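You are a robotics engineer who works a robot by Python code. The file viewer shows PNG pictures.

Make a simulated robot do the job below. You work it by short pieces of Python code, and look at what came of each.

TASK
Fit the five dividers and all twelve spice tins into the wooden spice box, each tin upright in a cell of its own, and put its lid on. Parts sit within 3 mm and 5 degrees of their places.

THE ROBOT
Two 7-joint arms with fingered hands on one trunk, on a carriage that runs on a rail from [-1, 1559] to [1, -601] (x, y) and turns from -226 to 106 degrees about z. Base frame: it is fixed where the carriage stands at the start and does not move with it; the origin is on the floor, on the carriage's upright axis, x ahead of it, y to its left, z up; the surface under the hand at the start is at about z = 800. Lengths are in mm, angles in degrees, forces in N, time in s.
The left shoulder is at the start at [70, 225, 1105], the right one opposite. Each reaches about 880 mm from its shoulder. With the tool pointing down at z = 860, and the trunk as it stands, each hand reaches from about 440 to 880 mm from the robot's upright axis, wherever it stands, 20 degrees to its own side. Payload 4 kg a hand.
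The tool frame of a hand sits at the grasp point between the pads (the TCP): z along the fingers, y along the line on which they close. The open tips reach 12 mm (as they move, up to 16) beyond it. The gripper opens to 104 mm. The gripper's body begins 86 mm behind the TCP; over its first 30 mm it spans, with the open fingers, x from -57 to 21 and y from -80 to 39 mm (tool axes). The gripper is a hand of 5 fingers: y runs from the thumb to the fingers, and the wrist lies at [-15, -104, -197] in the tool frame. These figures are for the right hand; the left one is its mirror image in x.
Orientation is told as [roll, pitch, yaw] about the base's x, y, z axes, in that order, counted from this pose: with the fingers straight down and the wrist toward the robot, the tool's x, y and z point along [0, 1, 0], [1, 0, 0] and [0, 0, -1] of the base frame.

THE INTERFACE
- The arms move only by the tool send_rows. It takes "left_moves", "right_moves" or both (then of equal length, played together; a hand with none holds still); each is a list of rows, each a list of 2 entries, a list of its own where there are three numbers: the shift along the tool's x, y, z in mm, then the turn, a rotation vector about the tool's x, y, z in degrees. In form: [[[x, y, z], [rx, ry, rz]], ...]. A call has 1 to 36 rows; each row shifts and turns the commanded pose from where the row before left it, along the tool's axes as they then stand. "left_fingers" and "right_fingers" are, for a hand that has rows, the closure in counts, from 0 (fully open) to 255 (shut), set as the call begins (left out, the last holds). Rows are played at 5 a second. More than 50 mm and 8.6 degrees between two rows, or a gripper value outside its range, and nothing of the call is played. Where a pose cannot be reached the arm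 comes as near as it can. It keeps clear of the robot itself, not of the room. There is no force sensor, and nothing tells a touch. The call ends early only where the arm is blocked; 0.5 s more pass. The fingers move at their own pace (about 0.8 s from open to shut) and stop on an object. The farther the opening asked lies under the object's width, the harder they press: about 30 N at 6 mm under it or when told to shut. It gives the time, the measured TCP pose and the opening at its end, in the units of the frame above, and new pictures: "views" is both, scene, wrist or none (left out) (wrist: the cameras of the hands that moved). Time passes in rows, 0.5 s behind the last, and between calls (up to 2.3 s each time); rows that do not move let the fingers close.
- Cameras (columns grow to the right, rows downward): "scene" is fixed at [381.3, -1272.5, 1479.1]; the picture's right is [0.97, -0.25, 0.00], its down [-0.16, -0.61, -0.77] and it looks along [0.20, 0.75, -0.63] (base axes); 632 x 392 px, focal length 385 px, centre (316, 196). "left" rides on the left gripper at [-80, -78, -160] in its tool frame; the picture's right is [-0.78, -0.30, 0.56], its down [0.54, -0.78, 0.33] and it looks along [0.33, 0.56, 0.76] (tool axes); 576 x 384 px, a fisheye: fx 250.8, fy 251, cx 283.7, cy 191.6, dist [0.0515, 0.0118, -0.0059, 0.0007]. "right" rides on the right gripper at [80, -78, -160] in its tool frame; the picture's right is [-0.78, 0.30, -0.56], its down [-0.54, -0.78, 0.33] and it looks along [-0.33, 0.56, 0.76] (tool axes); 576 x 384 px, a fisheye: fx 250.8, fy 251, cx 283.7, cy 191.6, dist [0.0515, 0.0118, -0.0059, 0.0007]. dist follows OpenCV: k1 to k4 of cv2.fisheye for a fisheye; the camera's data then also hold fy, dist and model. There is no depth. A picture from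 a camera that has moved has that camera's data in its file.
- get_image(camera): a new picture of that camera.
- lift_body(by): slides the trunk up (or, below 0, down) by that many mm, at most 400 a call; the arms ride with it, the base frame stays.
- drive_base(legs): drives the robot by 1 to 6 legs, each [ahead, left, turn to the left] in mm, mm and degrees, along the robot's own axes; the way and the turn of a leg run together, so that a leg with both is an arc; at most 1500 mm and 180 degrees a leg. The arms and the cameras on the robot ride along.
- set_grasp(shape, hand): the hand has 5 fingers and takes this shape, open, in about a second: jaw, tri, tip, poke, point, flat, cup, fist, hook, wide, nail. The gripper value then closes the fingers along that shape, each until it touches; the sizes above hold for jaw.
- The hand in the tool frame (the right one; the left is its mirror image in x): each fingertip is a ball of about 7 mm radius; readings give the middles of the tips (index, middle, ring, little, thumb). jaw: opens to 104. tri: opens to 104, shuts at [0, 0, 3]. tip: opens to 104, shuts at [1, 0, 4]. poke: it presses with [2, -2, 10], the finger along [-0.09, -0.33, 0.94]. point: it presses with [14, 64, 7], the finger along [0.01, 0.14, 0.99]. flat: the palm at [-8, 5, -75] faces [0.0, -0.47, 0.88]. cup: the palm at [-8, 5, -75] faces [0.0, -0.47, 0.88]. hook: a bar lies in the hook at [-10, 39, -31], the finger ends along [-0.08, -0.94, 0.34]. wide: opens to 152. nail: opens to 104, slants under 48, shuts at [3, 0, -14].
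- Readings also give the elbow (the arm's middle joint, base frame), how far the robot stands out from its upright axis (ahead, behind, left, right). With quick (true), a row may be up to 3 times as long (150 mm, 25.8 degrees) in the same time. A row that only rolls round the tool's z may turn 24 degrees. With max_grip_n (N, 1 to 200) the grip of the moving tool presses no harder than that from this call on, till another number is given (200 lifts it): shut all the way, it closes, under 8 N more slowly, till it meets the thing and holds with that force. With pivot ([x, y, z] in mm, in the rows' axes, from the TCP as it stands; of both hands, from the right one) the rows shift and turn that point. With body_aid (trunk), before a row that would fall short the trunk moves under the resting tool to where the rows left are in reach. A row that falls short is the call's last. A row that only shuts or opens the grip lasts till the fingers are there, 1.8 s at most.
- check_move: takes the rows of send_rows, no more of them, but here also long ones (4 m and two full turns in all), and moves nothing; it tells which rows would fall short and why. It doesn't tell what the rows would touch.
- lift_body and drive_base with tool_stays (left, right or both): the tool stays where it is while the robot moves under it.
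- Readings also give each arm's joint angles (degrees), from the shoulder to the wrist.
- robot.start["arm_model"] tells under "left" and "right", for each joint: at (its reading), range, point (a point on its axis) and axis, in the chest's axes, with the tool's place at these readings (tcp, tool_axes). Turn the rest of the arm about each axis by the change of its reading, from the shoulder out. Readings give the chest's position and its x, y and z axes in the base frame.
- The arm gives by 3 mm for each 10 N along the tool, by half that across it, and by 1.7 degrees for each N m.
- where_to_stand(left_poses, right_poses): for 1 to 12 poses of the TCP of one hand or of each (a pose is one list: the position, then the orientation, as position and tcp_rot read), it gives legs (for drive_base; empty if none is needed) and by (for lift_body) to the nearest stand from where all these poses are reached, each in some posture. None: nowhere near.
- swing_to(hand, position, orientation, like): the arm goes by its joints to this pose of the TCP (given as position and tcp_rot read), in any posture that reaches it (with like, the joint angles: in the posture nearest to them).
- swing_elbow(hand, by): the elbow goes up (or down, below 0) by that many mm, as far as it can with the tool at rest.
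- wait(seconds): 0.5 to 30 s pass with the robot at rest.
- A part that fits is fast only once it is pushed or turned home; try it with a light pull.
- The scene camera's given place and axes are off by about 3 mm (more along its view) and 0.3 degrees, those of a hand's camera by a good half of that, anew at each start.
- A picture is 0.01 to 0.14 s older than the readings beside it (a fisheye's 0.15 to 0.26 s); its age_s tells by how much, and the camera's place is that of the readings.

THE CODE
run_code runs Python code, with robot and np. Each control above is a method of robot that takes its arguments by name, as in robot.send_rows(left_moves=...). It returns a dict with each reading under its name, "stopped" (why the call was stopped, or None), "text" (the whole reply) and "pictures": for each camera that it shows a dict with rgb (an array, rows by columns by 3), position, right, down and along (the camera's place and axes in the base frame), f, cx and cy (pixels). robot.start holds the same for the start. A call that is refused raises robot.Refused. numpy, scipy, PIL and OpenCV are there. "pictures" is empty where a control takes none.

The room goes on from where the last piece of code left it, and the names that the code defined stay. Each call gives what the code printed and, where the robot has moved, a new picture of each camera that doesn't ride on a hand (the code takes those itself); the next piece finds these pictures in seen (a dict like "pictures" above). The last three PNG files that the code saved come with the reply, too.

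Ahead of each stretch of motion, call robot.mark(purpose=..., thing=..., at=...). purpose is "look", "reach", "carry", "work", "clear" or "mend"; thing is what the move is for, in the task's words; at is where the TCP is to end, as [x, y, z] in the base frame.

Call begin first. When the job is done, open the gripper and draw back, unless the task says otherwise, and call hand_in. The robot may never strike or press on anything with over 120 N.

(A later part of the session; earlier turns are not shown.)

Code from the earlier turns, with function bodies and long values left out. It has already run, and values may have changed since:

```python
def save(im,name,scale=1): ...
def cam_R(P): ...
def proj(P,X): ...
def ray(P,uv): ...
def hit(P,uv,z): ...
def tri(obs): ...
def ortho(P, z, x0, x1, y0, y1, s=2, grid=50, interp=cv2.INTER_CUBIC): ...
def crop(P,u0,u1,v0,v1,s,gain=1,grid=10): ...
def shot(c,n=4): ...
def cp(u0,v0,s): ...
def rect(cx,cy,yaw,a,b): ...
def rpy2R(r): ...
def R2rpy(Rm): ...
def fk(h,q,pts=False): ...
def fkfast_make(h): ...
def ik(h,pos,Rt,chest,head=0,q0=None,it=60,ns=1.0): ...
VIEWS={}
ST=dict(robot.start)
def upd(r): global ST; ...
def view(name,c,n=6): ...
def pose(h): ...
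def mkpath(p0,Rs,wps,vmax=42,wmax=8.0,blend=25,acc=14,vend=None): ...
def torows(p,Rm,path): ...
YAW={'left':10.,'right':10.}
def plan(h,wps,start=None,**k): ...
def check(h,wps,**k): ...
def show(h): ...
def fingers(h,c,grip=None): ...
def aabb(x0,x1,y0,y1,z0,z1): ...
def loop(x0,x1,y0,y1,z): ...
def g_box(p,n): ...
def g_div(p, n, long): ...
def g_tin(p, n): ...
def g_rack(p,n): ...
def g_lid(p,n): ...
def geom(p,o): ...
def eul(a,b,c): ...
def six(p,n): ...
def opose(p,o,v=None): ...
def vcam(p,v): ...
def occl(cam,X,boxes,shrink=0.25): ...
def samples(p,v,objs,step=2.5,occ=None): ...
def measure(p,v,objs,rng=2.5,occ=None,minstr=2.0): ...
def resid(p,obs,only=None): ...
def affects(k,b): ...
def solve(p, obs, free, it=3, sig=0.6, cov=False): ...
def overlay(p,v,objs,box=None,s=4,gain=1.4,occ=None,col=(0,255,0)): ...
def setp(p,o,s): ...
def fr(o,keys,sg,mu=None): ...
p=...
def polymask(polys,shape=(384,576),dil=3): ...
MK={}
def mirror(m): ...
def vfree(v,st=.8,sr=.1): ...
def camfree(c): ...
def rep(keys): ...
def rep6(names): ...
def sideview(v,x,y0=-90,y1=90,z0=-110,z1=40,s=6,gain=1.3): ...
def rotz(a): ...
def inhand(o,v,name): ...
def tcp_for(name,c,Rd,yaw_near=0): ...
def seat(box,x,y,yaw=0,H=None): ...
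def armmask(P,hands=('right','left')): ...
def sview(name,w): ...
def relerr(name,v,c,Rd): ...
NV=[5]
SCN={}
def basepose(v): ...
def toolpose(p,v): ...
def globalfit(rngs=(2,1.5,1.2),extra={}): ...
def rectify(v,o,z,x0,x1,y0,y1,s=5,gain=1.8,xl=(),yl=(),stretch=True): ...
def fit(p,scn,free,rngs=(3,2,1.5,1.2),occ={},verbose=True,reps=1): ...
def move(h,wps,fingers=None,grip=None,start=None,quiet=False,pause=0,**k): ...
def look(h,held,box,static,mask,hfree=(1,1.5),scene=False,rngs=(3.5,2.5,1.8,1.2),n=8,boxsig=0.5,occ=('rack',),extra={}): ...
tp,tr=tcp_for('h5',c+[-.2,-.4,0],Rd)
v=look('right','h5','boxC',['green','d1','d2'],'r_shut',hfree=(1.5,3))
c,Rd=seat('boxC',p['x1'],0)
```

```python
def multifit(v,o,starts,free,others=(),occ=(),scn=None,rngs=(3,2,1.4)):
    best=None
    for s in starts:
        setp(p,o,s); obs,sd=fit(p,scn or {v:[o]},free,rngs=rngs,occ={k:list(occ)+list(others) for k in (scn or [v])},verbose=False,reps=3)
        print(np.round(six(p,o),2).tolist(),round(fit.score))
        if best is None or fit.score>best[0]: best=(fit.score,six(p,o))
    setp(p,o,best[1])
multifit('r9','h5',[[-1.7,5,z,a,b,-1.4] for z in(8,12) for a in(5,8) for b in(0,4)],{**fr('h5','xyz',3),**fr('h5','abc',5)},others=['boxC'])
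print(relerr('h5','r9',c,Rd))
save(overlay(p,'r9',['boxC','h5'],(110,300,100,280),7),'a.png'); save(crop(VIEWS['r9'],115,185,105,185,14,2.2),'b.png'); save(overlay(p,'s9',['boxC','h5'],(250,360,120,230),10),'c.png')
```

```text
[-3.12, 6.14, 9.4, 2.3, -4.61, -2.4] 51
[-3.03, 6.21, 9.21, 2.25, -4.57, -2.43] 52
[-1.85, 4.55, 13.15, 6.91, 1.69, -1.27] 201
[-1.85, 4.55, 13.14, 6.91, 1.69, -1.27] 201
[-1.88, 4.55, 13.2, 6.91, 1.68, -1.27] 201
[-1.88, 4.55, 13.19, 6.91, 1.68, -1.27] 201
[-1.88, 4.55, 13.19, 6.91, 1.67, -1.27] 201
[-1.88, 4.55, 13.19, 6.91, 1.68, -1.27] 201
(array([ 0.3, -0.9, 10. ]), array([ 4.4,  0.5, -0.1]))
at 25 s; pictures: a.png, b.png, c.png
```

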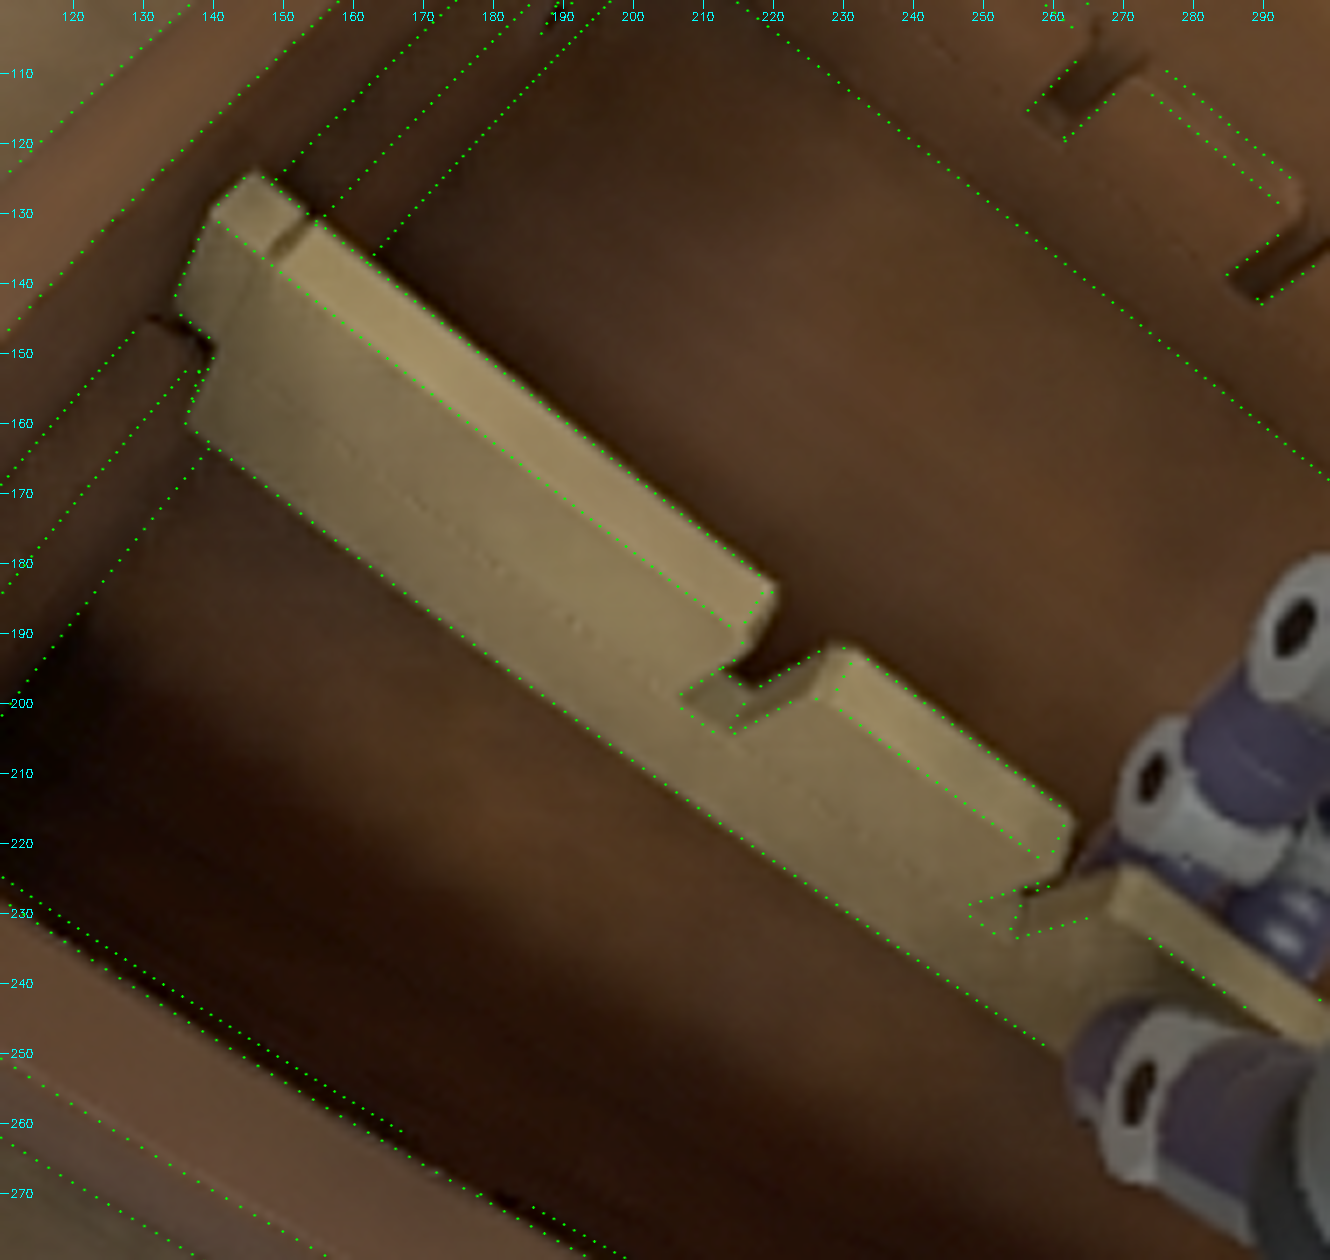

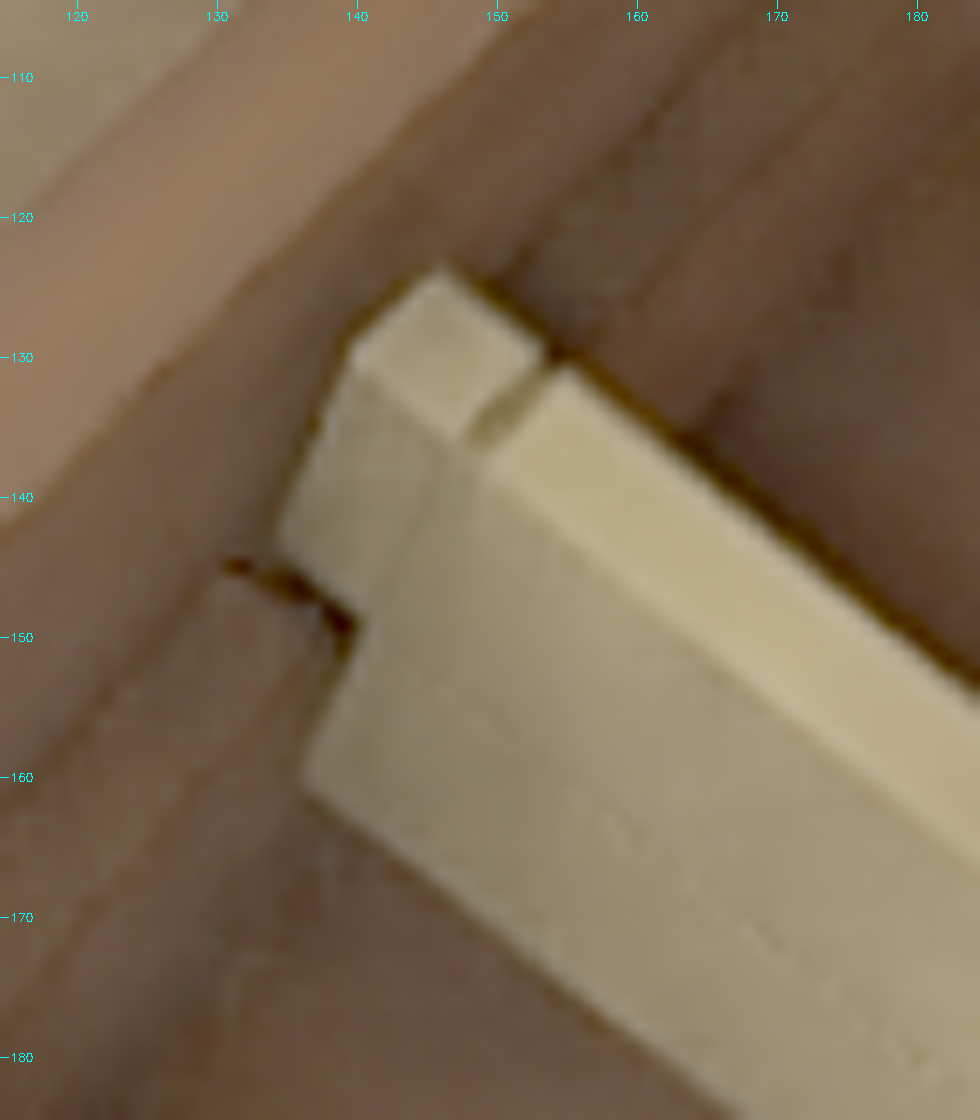

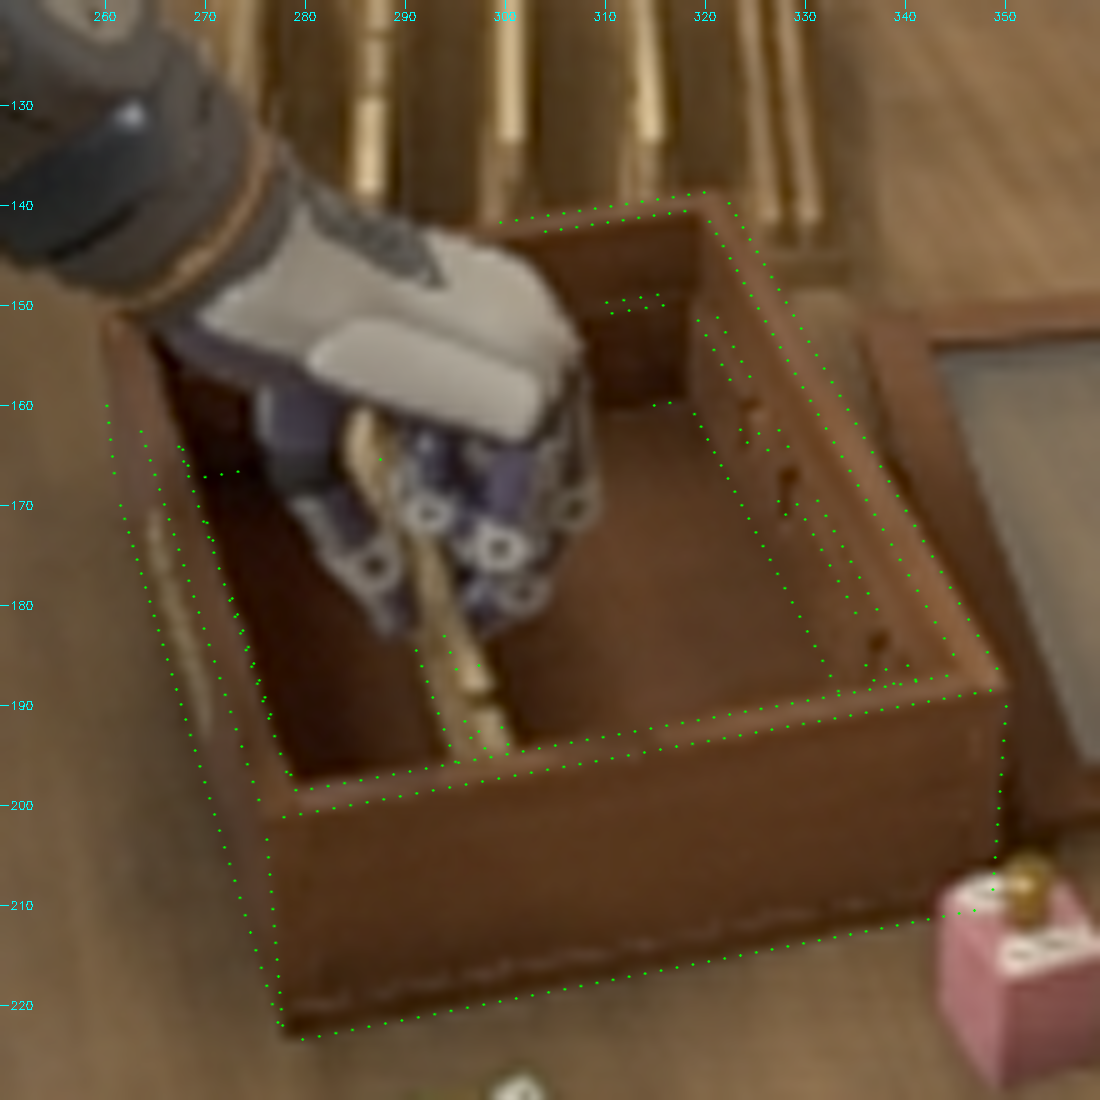

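```python
CMD={'right':(tp.copy(),rpy2R(tr))}
c,Rd=seat('boxC',p['x1'],0); tp,tr=tcp_for('h5',c,Rd); print(tp,tr)
tr[1]=-.8
robot.mark(purpose='mend',thing='first long divider',at=[float(x) for x in tp.round(0)])
r=move('right',[(tp+[0,0,21],tr,6)],start=CMD['right'],blend=0,pause=2)
v=look('right','h5','boxC',['green','d1','d2'],'r_shut',hfree=(1.5,2))
c,Rd=seat('boxC',p['x1'],0); print(relerr('h5',v,c,Rd))
save(overlay(p,v,['boxC','h5'],(40,400,30,380),3.8),'a.png')
```

```text
[ 538.6 -427.2  834. ] [-7.  -1.5  2.6]
t 26.6 right [538.6, -426.7, 854.8] [-7.0, -0.9, 2.6] open 2.4 q [21.1, 65.6, -53.2, 109.8, 17.8, -55.7, 63.7] chest [-0.1, -148.7, 1298.5]
median res 0.24 px, n=1435, score 747 {'r10:boxC': (1183, 0.24), 'r10:h5': (146, 0.41), 'r10:green': (39, 0.27), 'r10:d2': (67, 0.08)}
r10 [0.35, -0.52, -1.34, 0.16, 0.02, 0.07] 0
boxC [564.33, -420.39, 0.0, 0.0, 0.0, 1.21] 0
h5 [-1.76, 4.45, 14.47, 5.45, 0.8, -1.99] 0
r10 tool [ 539.2 -427.1  853.2] [-6.8 -0.9  2.6]  vs tcp [ 0.6 -0.4 -1.6]  vs cam [-0.1 -0.8 -0.9]
(array([ 0.7, -0.1, 20.6]), array([-1.4, -0.3, -0.7]))
at 27 s; pictures: scene, a.png
```

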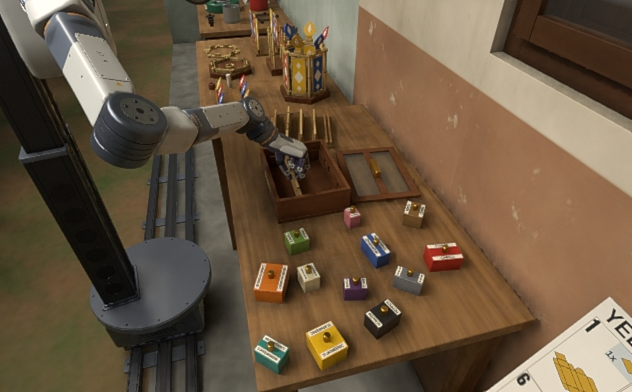

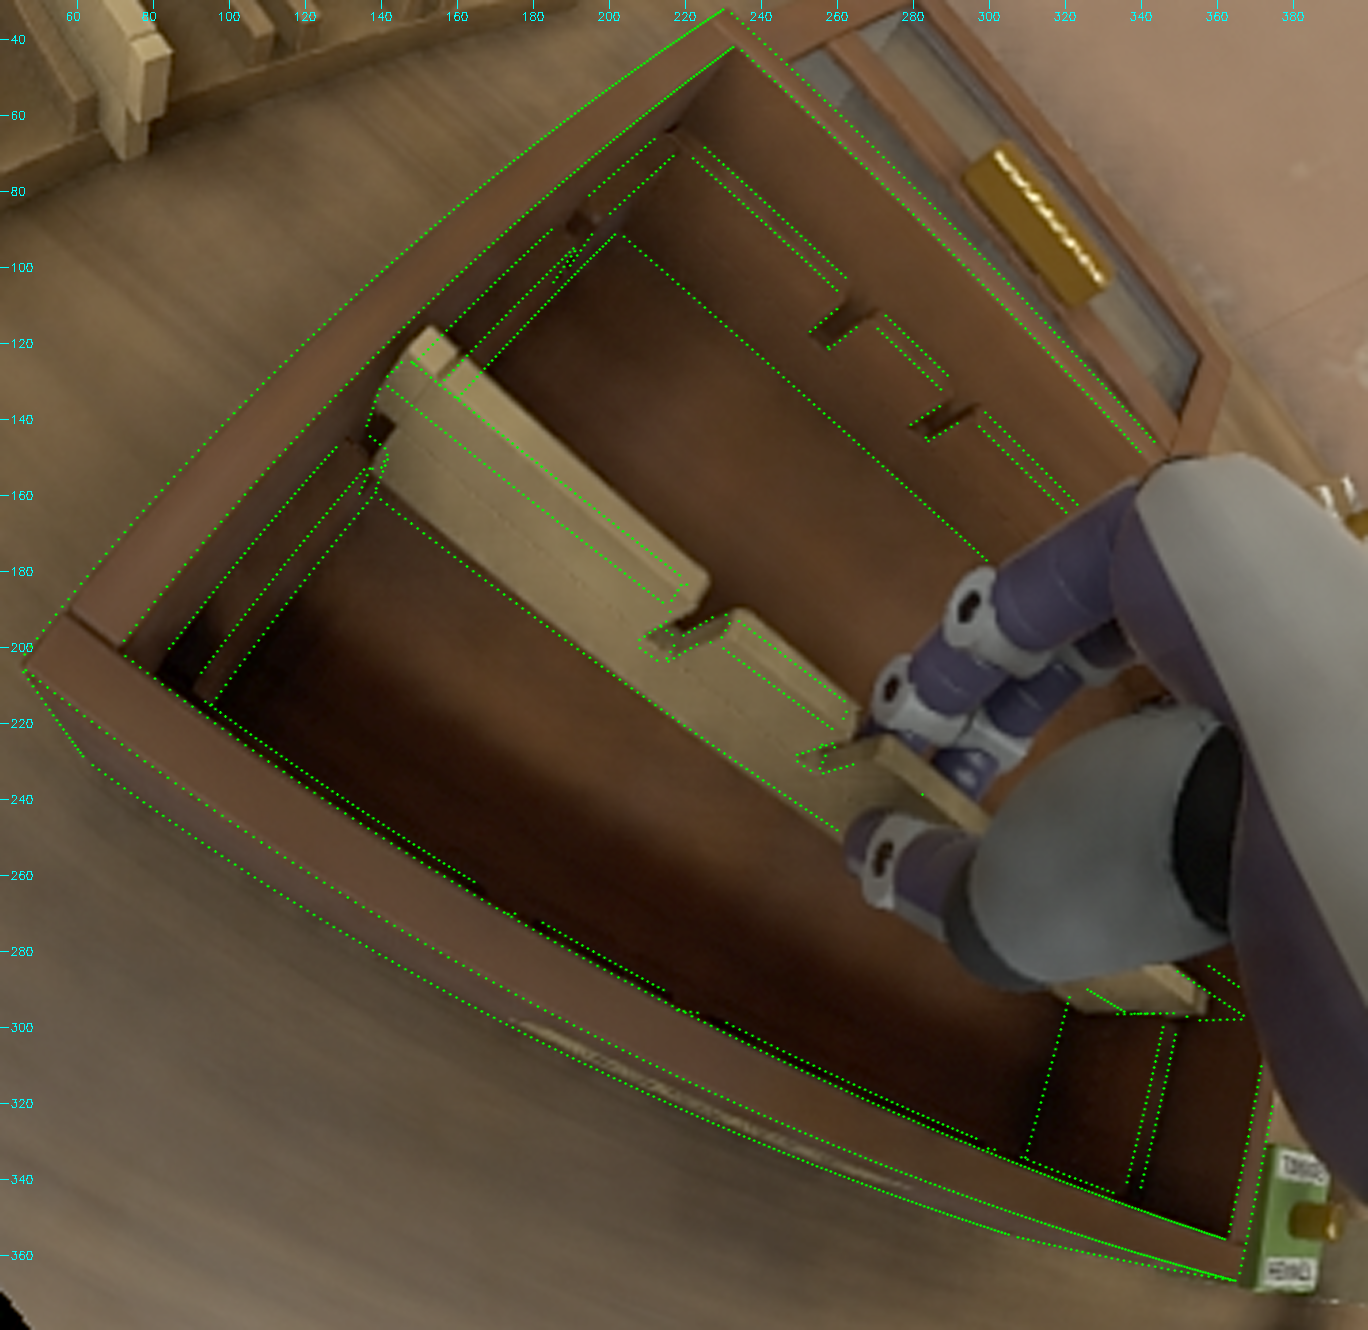

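```python
multifit('r10','h5',[[-1.8,4,z,a,1.5,-1.3] for z in(12,14) for a in(9,11,13,15)],{**fr('h5','xyz',3),**fr('h5','abc',5)},others=['boxC'])
print(relerr('h5','r10',c,Rd))
save(overlay(p,'r10',['boxC','h5'],(110,380,100,320),5.2),'a.png')
```

```text
[-3.61, 5.37, 6.95, 10.87, -4.59, -3.22] 117
[-1.27, 3.54, 13.21, 12.07, 3.73, -0.91] 193
[-1.27, 3.54, 13.21, 12.08, 3.72, -0.9] 193
[-1.27, 3.54, 13.21, 12.08, 3.72, -0.9] 193
[-1.29, 3.54, 13.23, 12.07, 3.72, -0.91] 193
[-1.29, 3.54, 13.23, 12.07, 3.72, -0.91] 193
[-1.29, 3.54, 13.23, 12.07, 3.72, -0.91] 193
[-1.29, 3.54, 13.23, 12.08, 3.72, -0.9] 193
(array([ 1.2, -1.1, 19.5]), array([5.2, 2.7, 0.1]))
at 27 s; pictures: a.png
```

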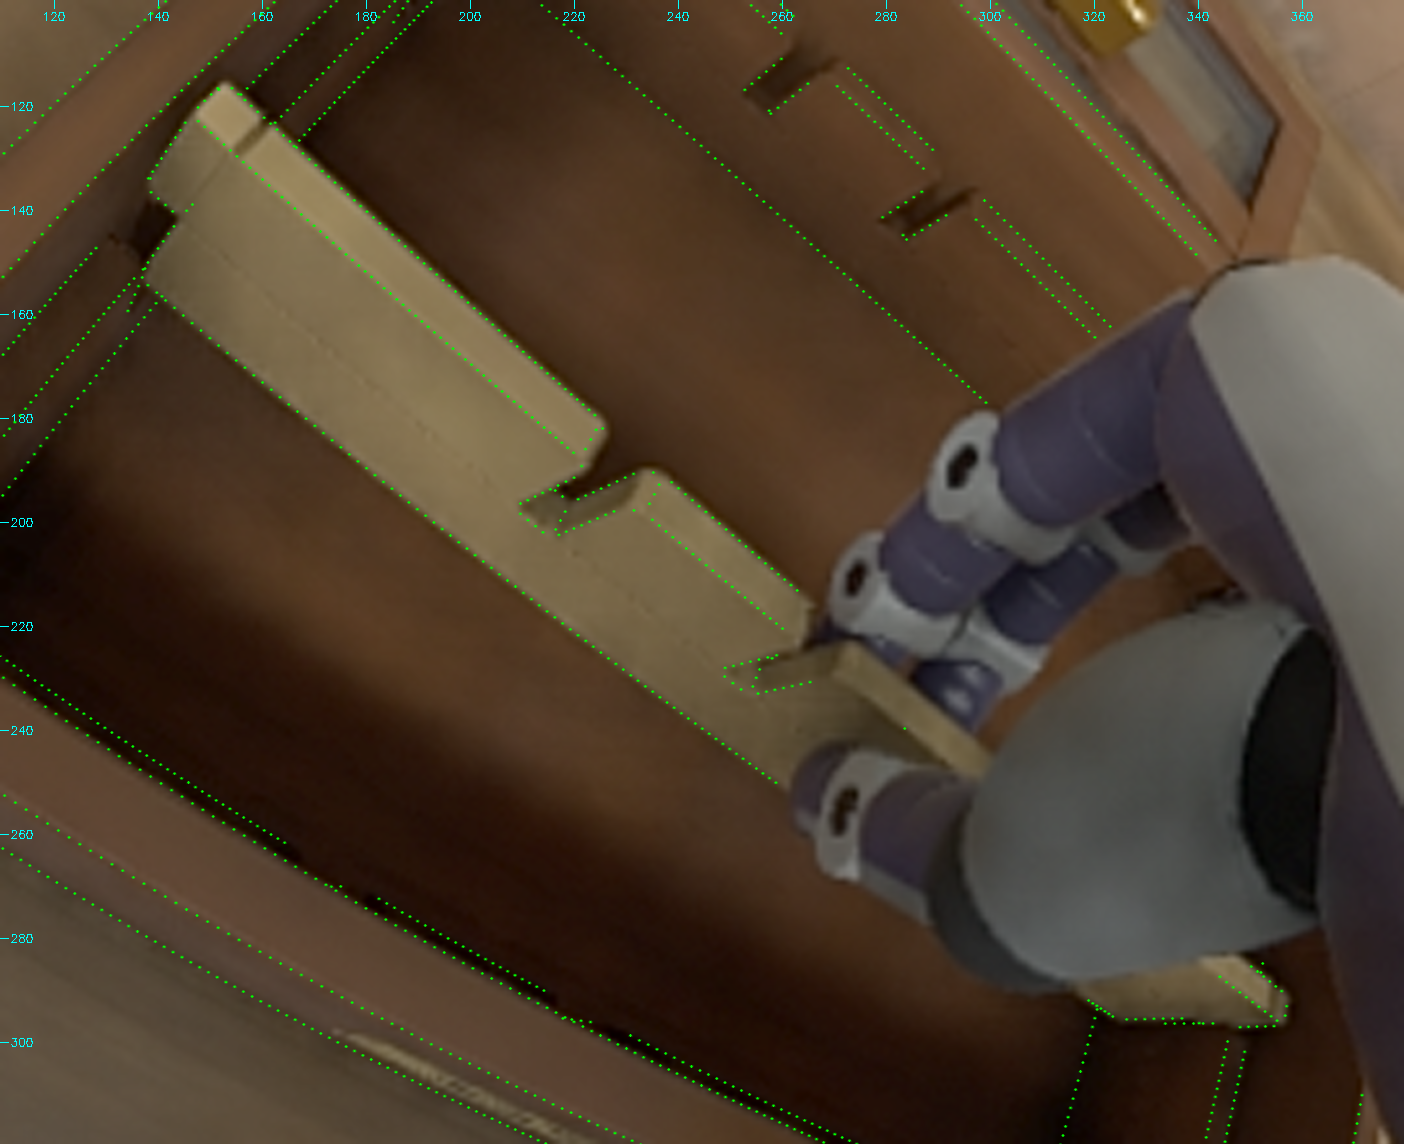

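```python
c,Rd=seat('boxC',p['x1'],0); tp,tr=tcp_for('h5',c,Rd); print(tp,tr)
tr[1]=-2.8
r=move('right',[(tp+[0,0,23],tr,3)],start=toolpose(p,'r10'),blend=0,pause=2,fingers=255,grip=30,wmax=.6,vmax=3)
def look2(h,held,box,static,mask,da=(0,-3,3,-6,6),axis=3,**k):
    s0=six(p,held); v=look(h,None,box,static,mask,occ=list(k.pop('occ',['rack']))+[held],**k)
    best=None; free={**{held+'.'+kk:(s0[i],3) for i,kk in enumerate('xyz')},**{held+'.'+kk:(s0[3+i],6) for i,kk in enumerate('abc')}}
    for d in da:
        s=s0.copy(); s[axis]+=d; setp(p,held,s)
        fit(p,{v:[held]},free,rngs=(3.5,2.2,1.4),occ={v:[box]+list(static)},verbose=False,reps=3)
        if best is None or fit.score>best[0]+.5: best=(fit.score,six(p,held))
    setp(p,held,best[1]); print('held score %.0f'%best[0],end=' '); rep6([held]); SCN[v][v].append(held)
    return v
v=look2('right','h5','boxC',['green','d2'],'r_shut')
c,Rd=seat('boxC',p['x1'],0); print(relerr('h5',v,c,Rd)); print(ST['right_fingertips'])
save(overlay(p,v,['boxC','h5'],(40,400,30,380),3.8),'a.png')
```

```text
[ 538.6 -427.1  834.4] [-12.2  -3.4   2.9]
t 29.2 right [539.0, -428.1, 858.1] [-12.1, -2.8, 2.7] open 0.1 q [21.2, 64.0, -53.8, 111.4, 12.2, -61.6, 63.9] chest [0.1, -149.0, 1298.5]
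median res 0.25 px, n=1247, score 621 {'r11:boxC': (1156, 0.25), 'r11:green': (39, 0.37), 'r11:d2': (52, 0.14)}
r11 [0.39, 0.31, -0.65, -0.05, -0.07, 0.02] 0
boxC [564.35, -420.17, 0.0, 0.0, 0.0, 1.21] 0
r11 tool [ 539.3 -427.6  857.7] [-12.1  -2.8   2.7]  vs tcp [ 0.3  0.5 -0.4]  vs cam [ 0.5 -0.1 -1. ]
held score 202 h5 [-0.26, 3.87, 13.46, 13.93, 6.77, -0.28] 0
(array([ 1.9, -0.3, 23.5]), array([ 1.8,  3.8, -0.2]))
[[9.1, 4.9, 3.8], [-10.0, 5.2, 3.9], [-24.5, -3.6, -65.9], [-37.1, -6.2, -70.8], [0.9, -9.0, 1.5]]
at 29 s; pictures: scene, a.png
```

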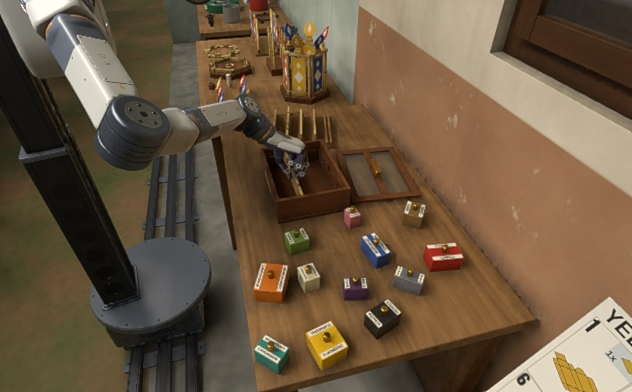

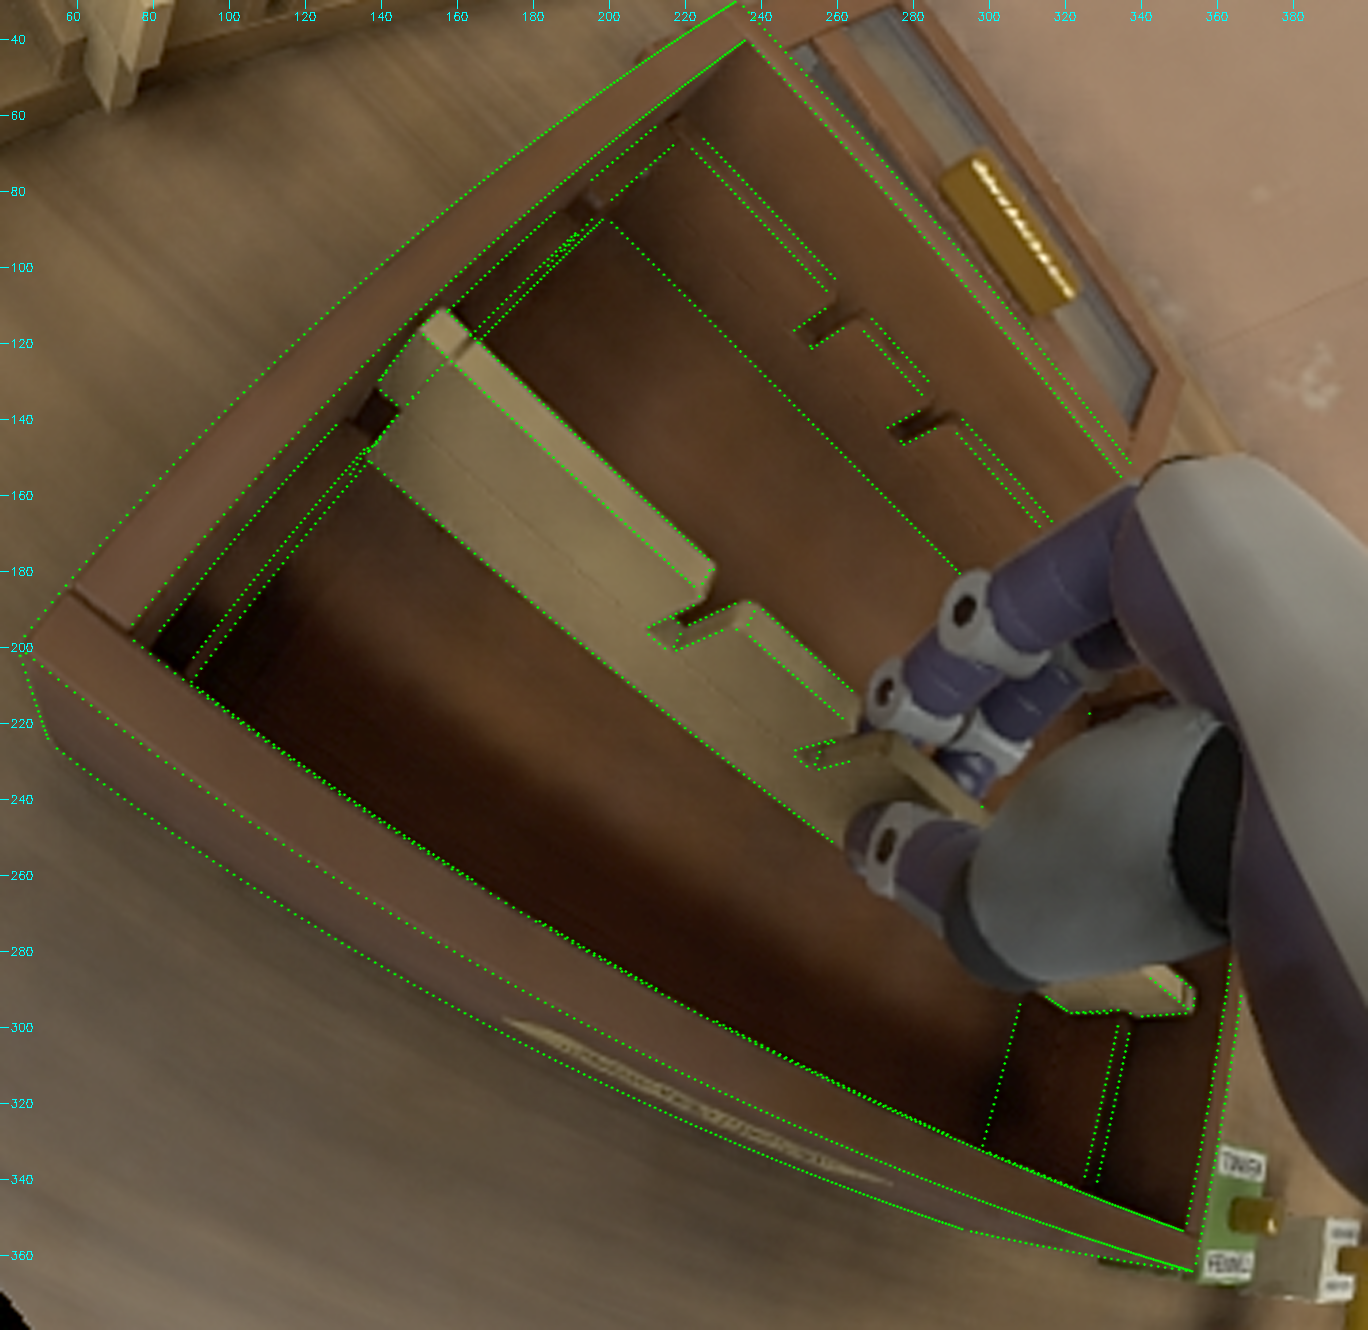

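```python
c,Rd=seat('boxC',p['x1'],0); tp,tr=tcp_for('h5',c+[0,-.2,0],Rd); print(tp,tr)
r=move('right',[(tp+[0,0,21.5],tr,4)],start=toolpose(p,'r11'),blend=0,pause=2,wmax=1.2,vmax=4)
v=look2('right','h5','boxC',['green','d2'],'r_shut')
c,Rd=seat('boxC',p['x1'],0); print(relerr('h5',v,c,Rd)); print(ST['right_fingertips'])
save(overlay(p,v,['boxC','h5'],(40,400,30,380),3.8),'a.png')
```

```text
[ 538.3 -427.9  834.5] [-14.1  -6.5   3.1]
t 30.5 right [536.2, -427.9, 856.6] [-14.2, -6.4, 3.2] open 0.1 q [18.8, 63.4, -54.1, 112.5, 4.2, -62.4, 67.5] chest [-0.0, -149.0, 1298.5]
median res 0.22 px, n=1160, score 649 {'r12:boxC': (1082, 0.22), 'r12:green': (31, 0.28), 'r12:d2': (47, 0.17)}
r12 [0.69, 0.27, -1.08, -0.0, -0.03, -0.01] 0
boxC [564.22, -420.26, 0.0, 0.0, 0.0, 1.19] 0
r12 tool [ 537.3 -427.4  855.8] [-14.2  -6.5   3.2]  vs tcp [ 1.1  0.5 -0.8]  vs cam [-0.2 -0.1 -1.7]
held score 194 h5 [-0.29, 3.58, 13.51, 13.62, 6.8, -0.02] 0
(array([-0.8,  0.1, 21.5]), array([-0.5,  0.1,  0.3]))
[[9.1, 4.9, 3.8], [-10.0, 5.2, 3.9], [-24.5, -3.6, -65.9], [-37.1, -6.2, -70.8], [0.9, -9.0, 1.5]]
at 31 s; pictures: scene, a.png
```

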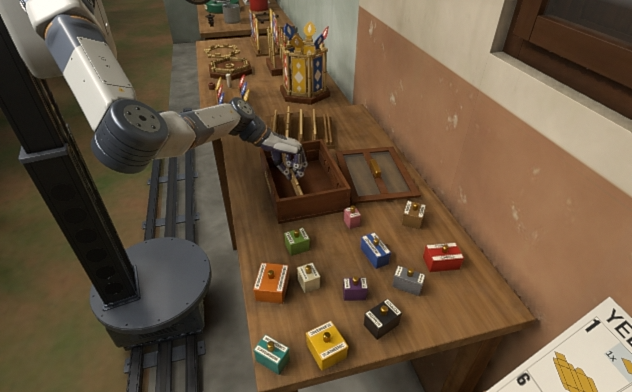

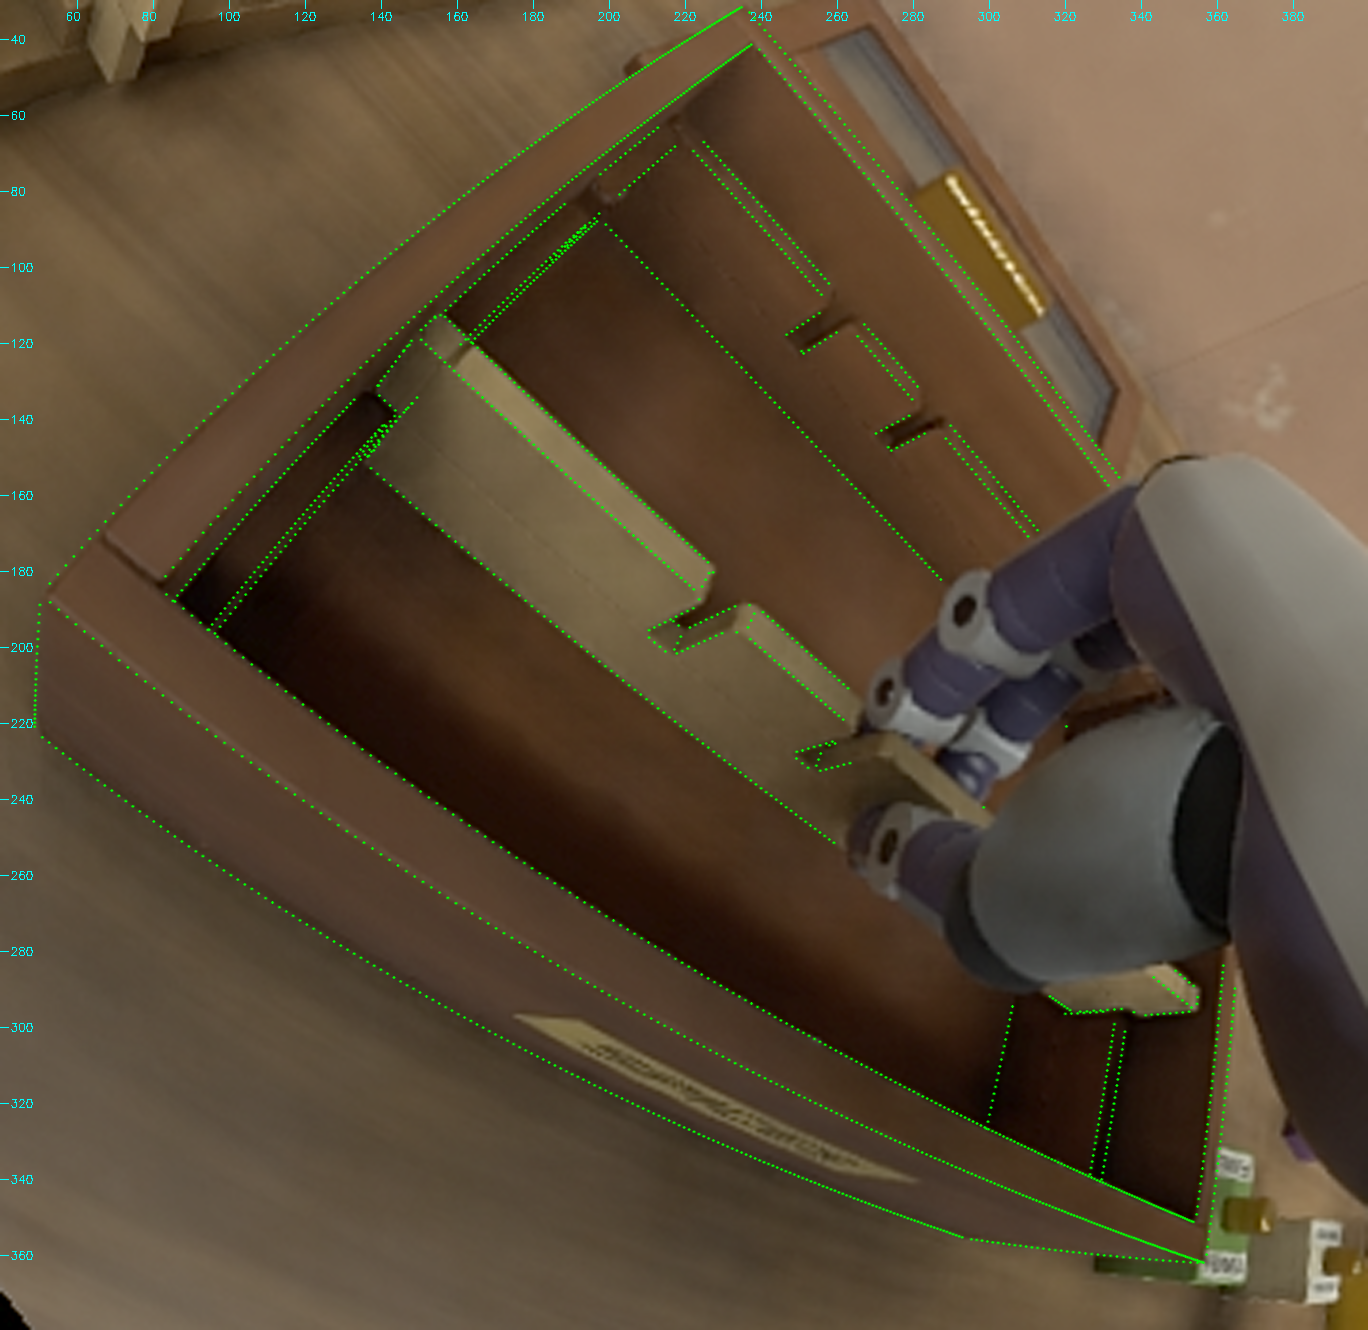

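```python
c,Rd=seat('boxC',p['x1'],0); tp,tr=tcp_for('h5',c+[-.1,0,0],Rd); print(tp,tr)
robot.mark(purpose='carry',thing='first long divider',at=[float(x) for x in tp.round(0)])
r=move('right',[(tp+[0,0,20.5],tr,2),(tp+[0,0,14],tr,3),(tp+[0,0,3],tr,4)],start=toolpose(p,'r12'),blend=0,pause=1)
CMD['right']=(tp+[0,0,3],rpy2R(tr))
v=look2('right','h5','boxC',['green','d2'],'r_shut')
c,Rd=seat('boxC',p['x1'],0); print(relerr('h5',v,c,Rd)); print(ST['right_fingertips'])
save(overlay(p,v,['boxC','h5'],(40,400,10,380),3.6),'a.png')
```

```text
[ 538.1 -427.4  834.3] [-13.7  -6.6   2.8]
t 32.2 right [538.4, -427.3, 838.9] [-13.8, -6.6, 3.1] open 0.1 q [17.7, 61.9, -54.4, 109.7, 2.2, -60.3, 68.5] chest [0.2, -148.8, 1298.5]
median res 0.23 px, n=1182, score 638 {'r13:boxC': (1119, 0.23), 'r13:green': (26, 0.26), 'r13:d2': (37, 0.18)}
r13 [0.14, 0.22, 0.93, -0.01, -0.14, 0.01] 0
boxC [564.19, -420.08, 0.0, 0.0, 0.0, 1.16] 0
r13 tool [ 538.4 -427.1  839.9] [-13.8  -6.7   3. ]  vs tcp [0.  0.2 1. ]  vs cam [0.4 0.2 0.9]
held score 194 h5 [-0.37, 3.47, 13.57, 13.34, 6.64, -0.32] 0
(array([0.2, 0.1, 5.6]), array([-0.3, -0.4, -0. ]))
[[9.1, 6.0, 3.5], [-10.0, 5.2, 3.9], [-24.5, -3.6, -65.9], [-37.1, -6.2, -70.8], [0.9, -9.0, 1.5]]
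at 32 s; pictures: scene, a.png
```

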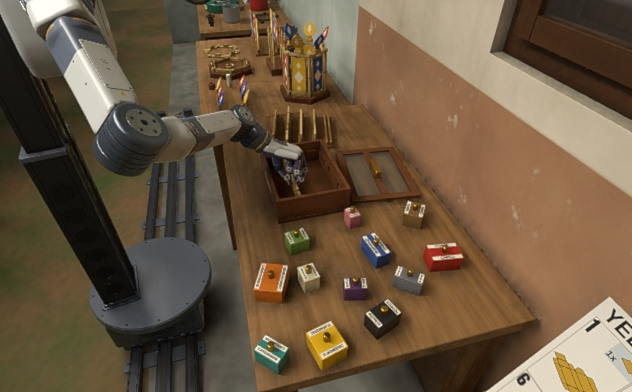

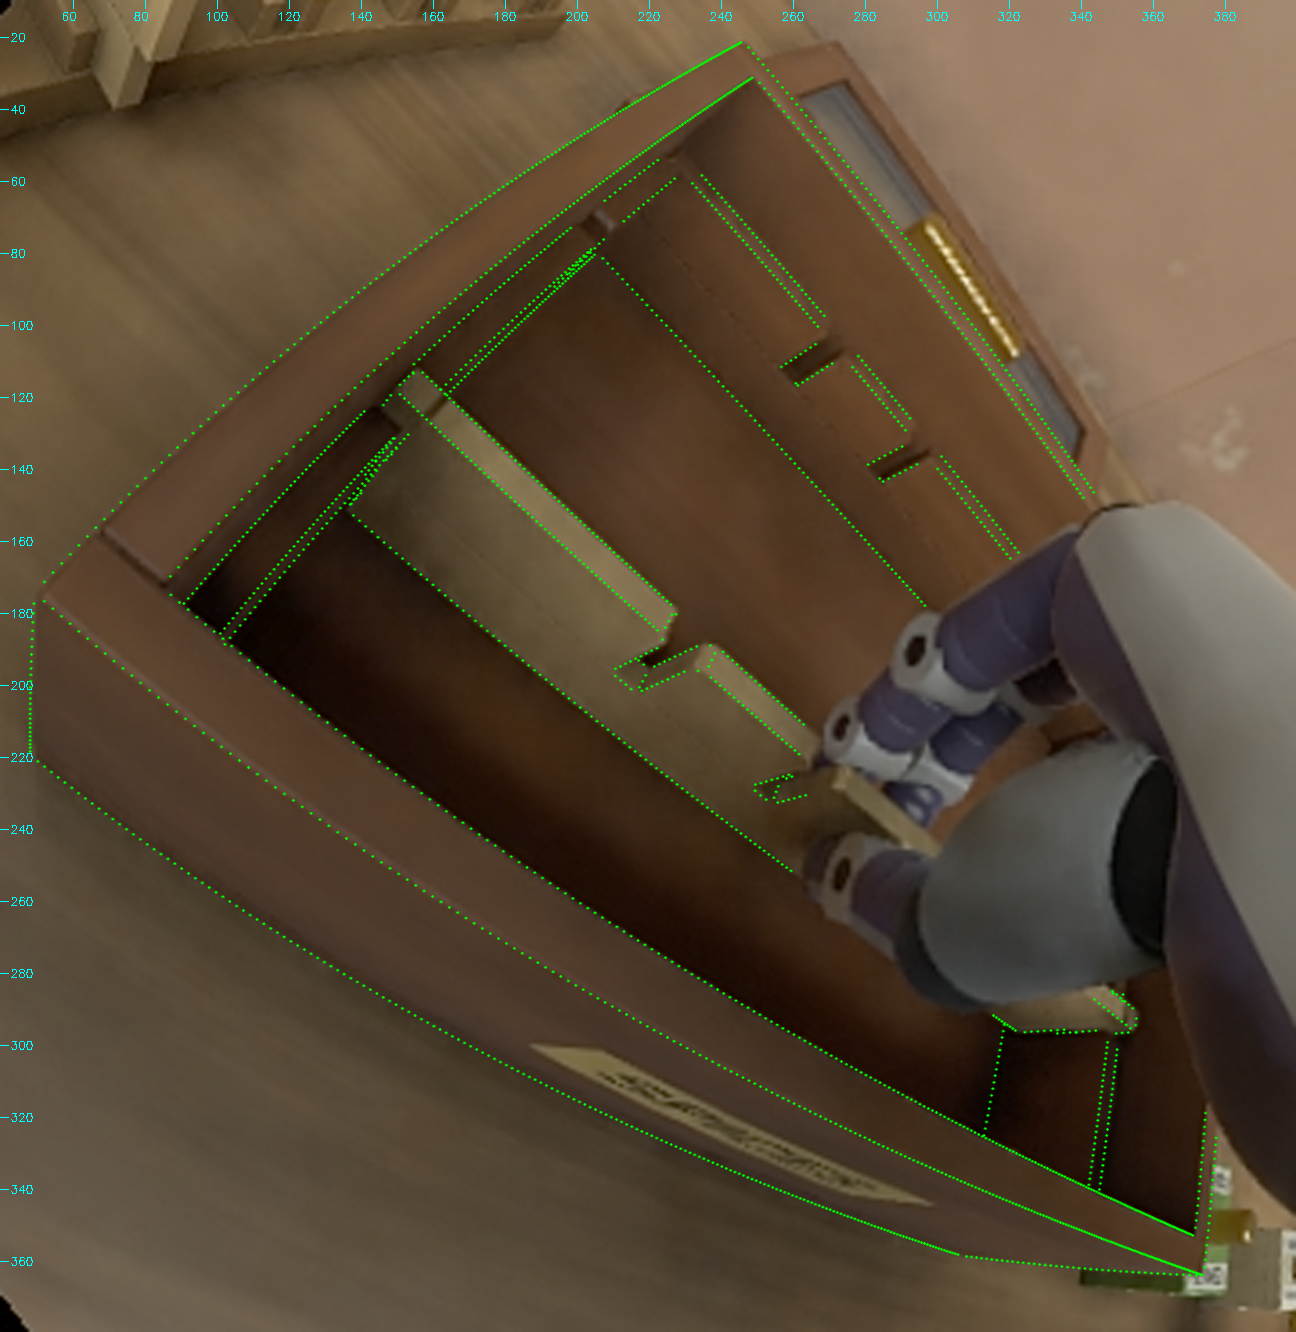

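```python
T0,Q0=CMD['right']
r=move('right',[(T0+[0,0,-4.5],R2rpy(Q0),3)],start=CMD['right'],blend=0,pause=1)
CMD['right']=(T0+[0,0,-4.5],Q0)
v=look2('right','h5','boxC',['green','d2'],'r_shut',da=(0,))
c,Rd=seat('boxC',p['x1'],0); print(relerr('h5',v,c,Rd)); print(ST['right_fingertips'])
save(crop(VIEWS[v],110,300,80,260,7,2.0),'a.png')
```

```text
t 33.0 right [539.2, -427.6, 836.8] [-13.8, -6.7, 3.1] open 0.1 q [17.5, 61.6, -54.4, 109.2, 1.7, -59.9, 68.7] chest [-2.1, -148.7, 1299.2]
median res 0.25 px, n=1186, score 658 {'r14:boxC': (1125, 0.24), 'r14:green': (28, 0.25), 'r14:d2': (33, 0.18)}
r14 [-0.89, -0.02, -1.54, -0.04, -0.09, 0.02] 0
boxC [564.22, -419.99, 0.0, 0.0, 0.0, 1.14] 0
r14 tool [ 538.4 -427.2  835.2] [-13.8  -6.8   3. ]  vs tcp [-0.8  0.4 -1.6]  vs cam [-1.  -0.7 -1.4]
held score 189 h5 [-0.35, 3.3, 13.8, 13.74, 6.76, -0.24] 0
(array([ 0.1, -0.3,  1.2]), array([ 0. , -0.3,  0.1]))
[[9.1, 6.0, 3.5], [-10.0, 5.2, 3.9], [-24.5, -3.6, -65.9], [-37.1, -6.2, -70.8], [0.9, -9.0, 1.5]]
at 33 s; pictures: scene, a.png
```

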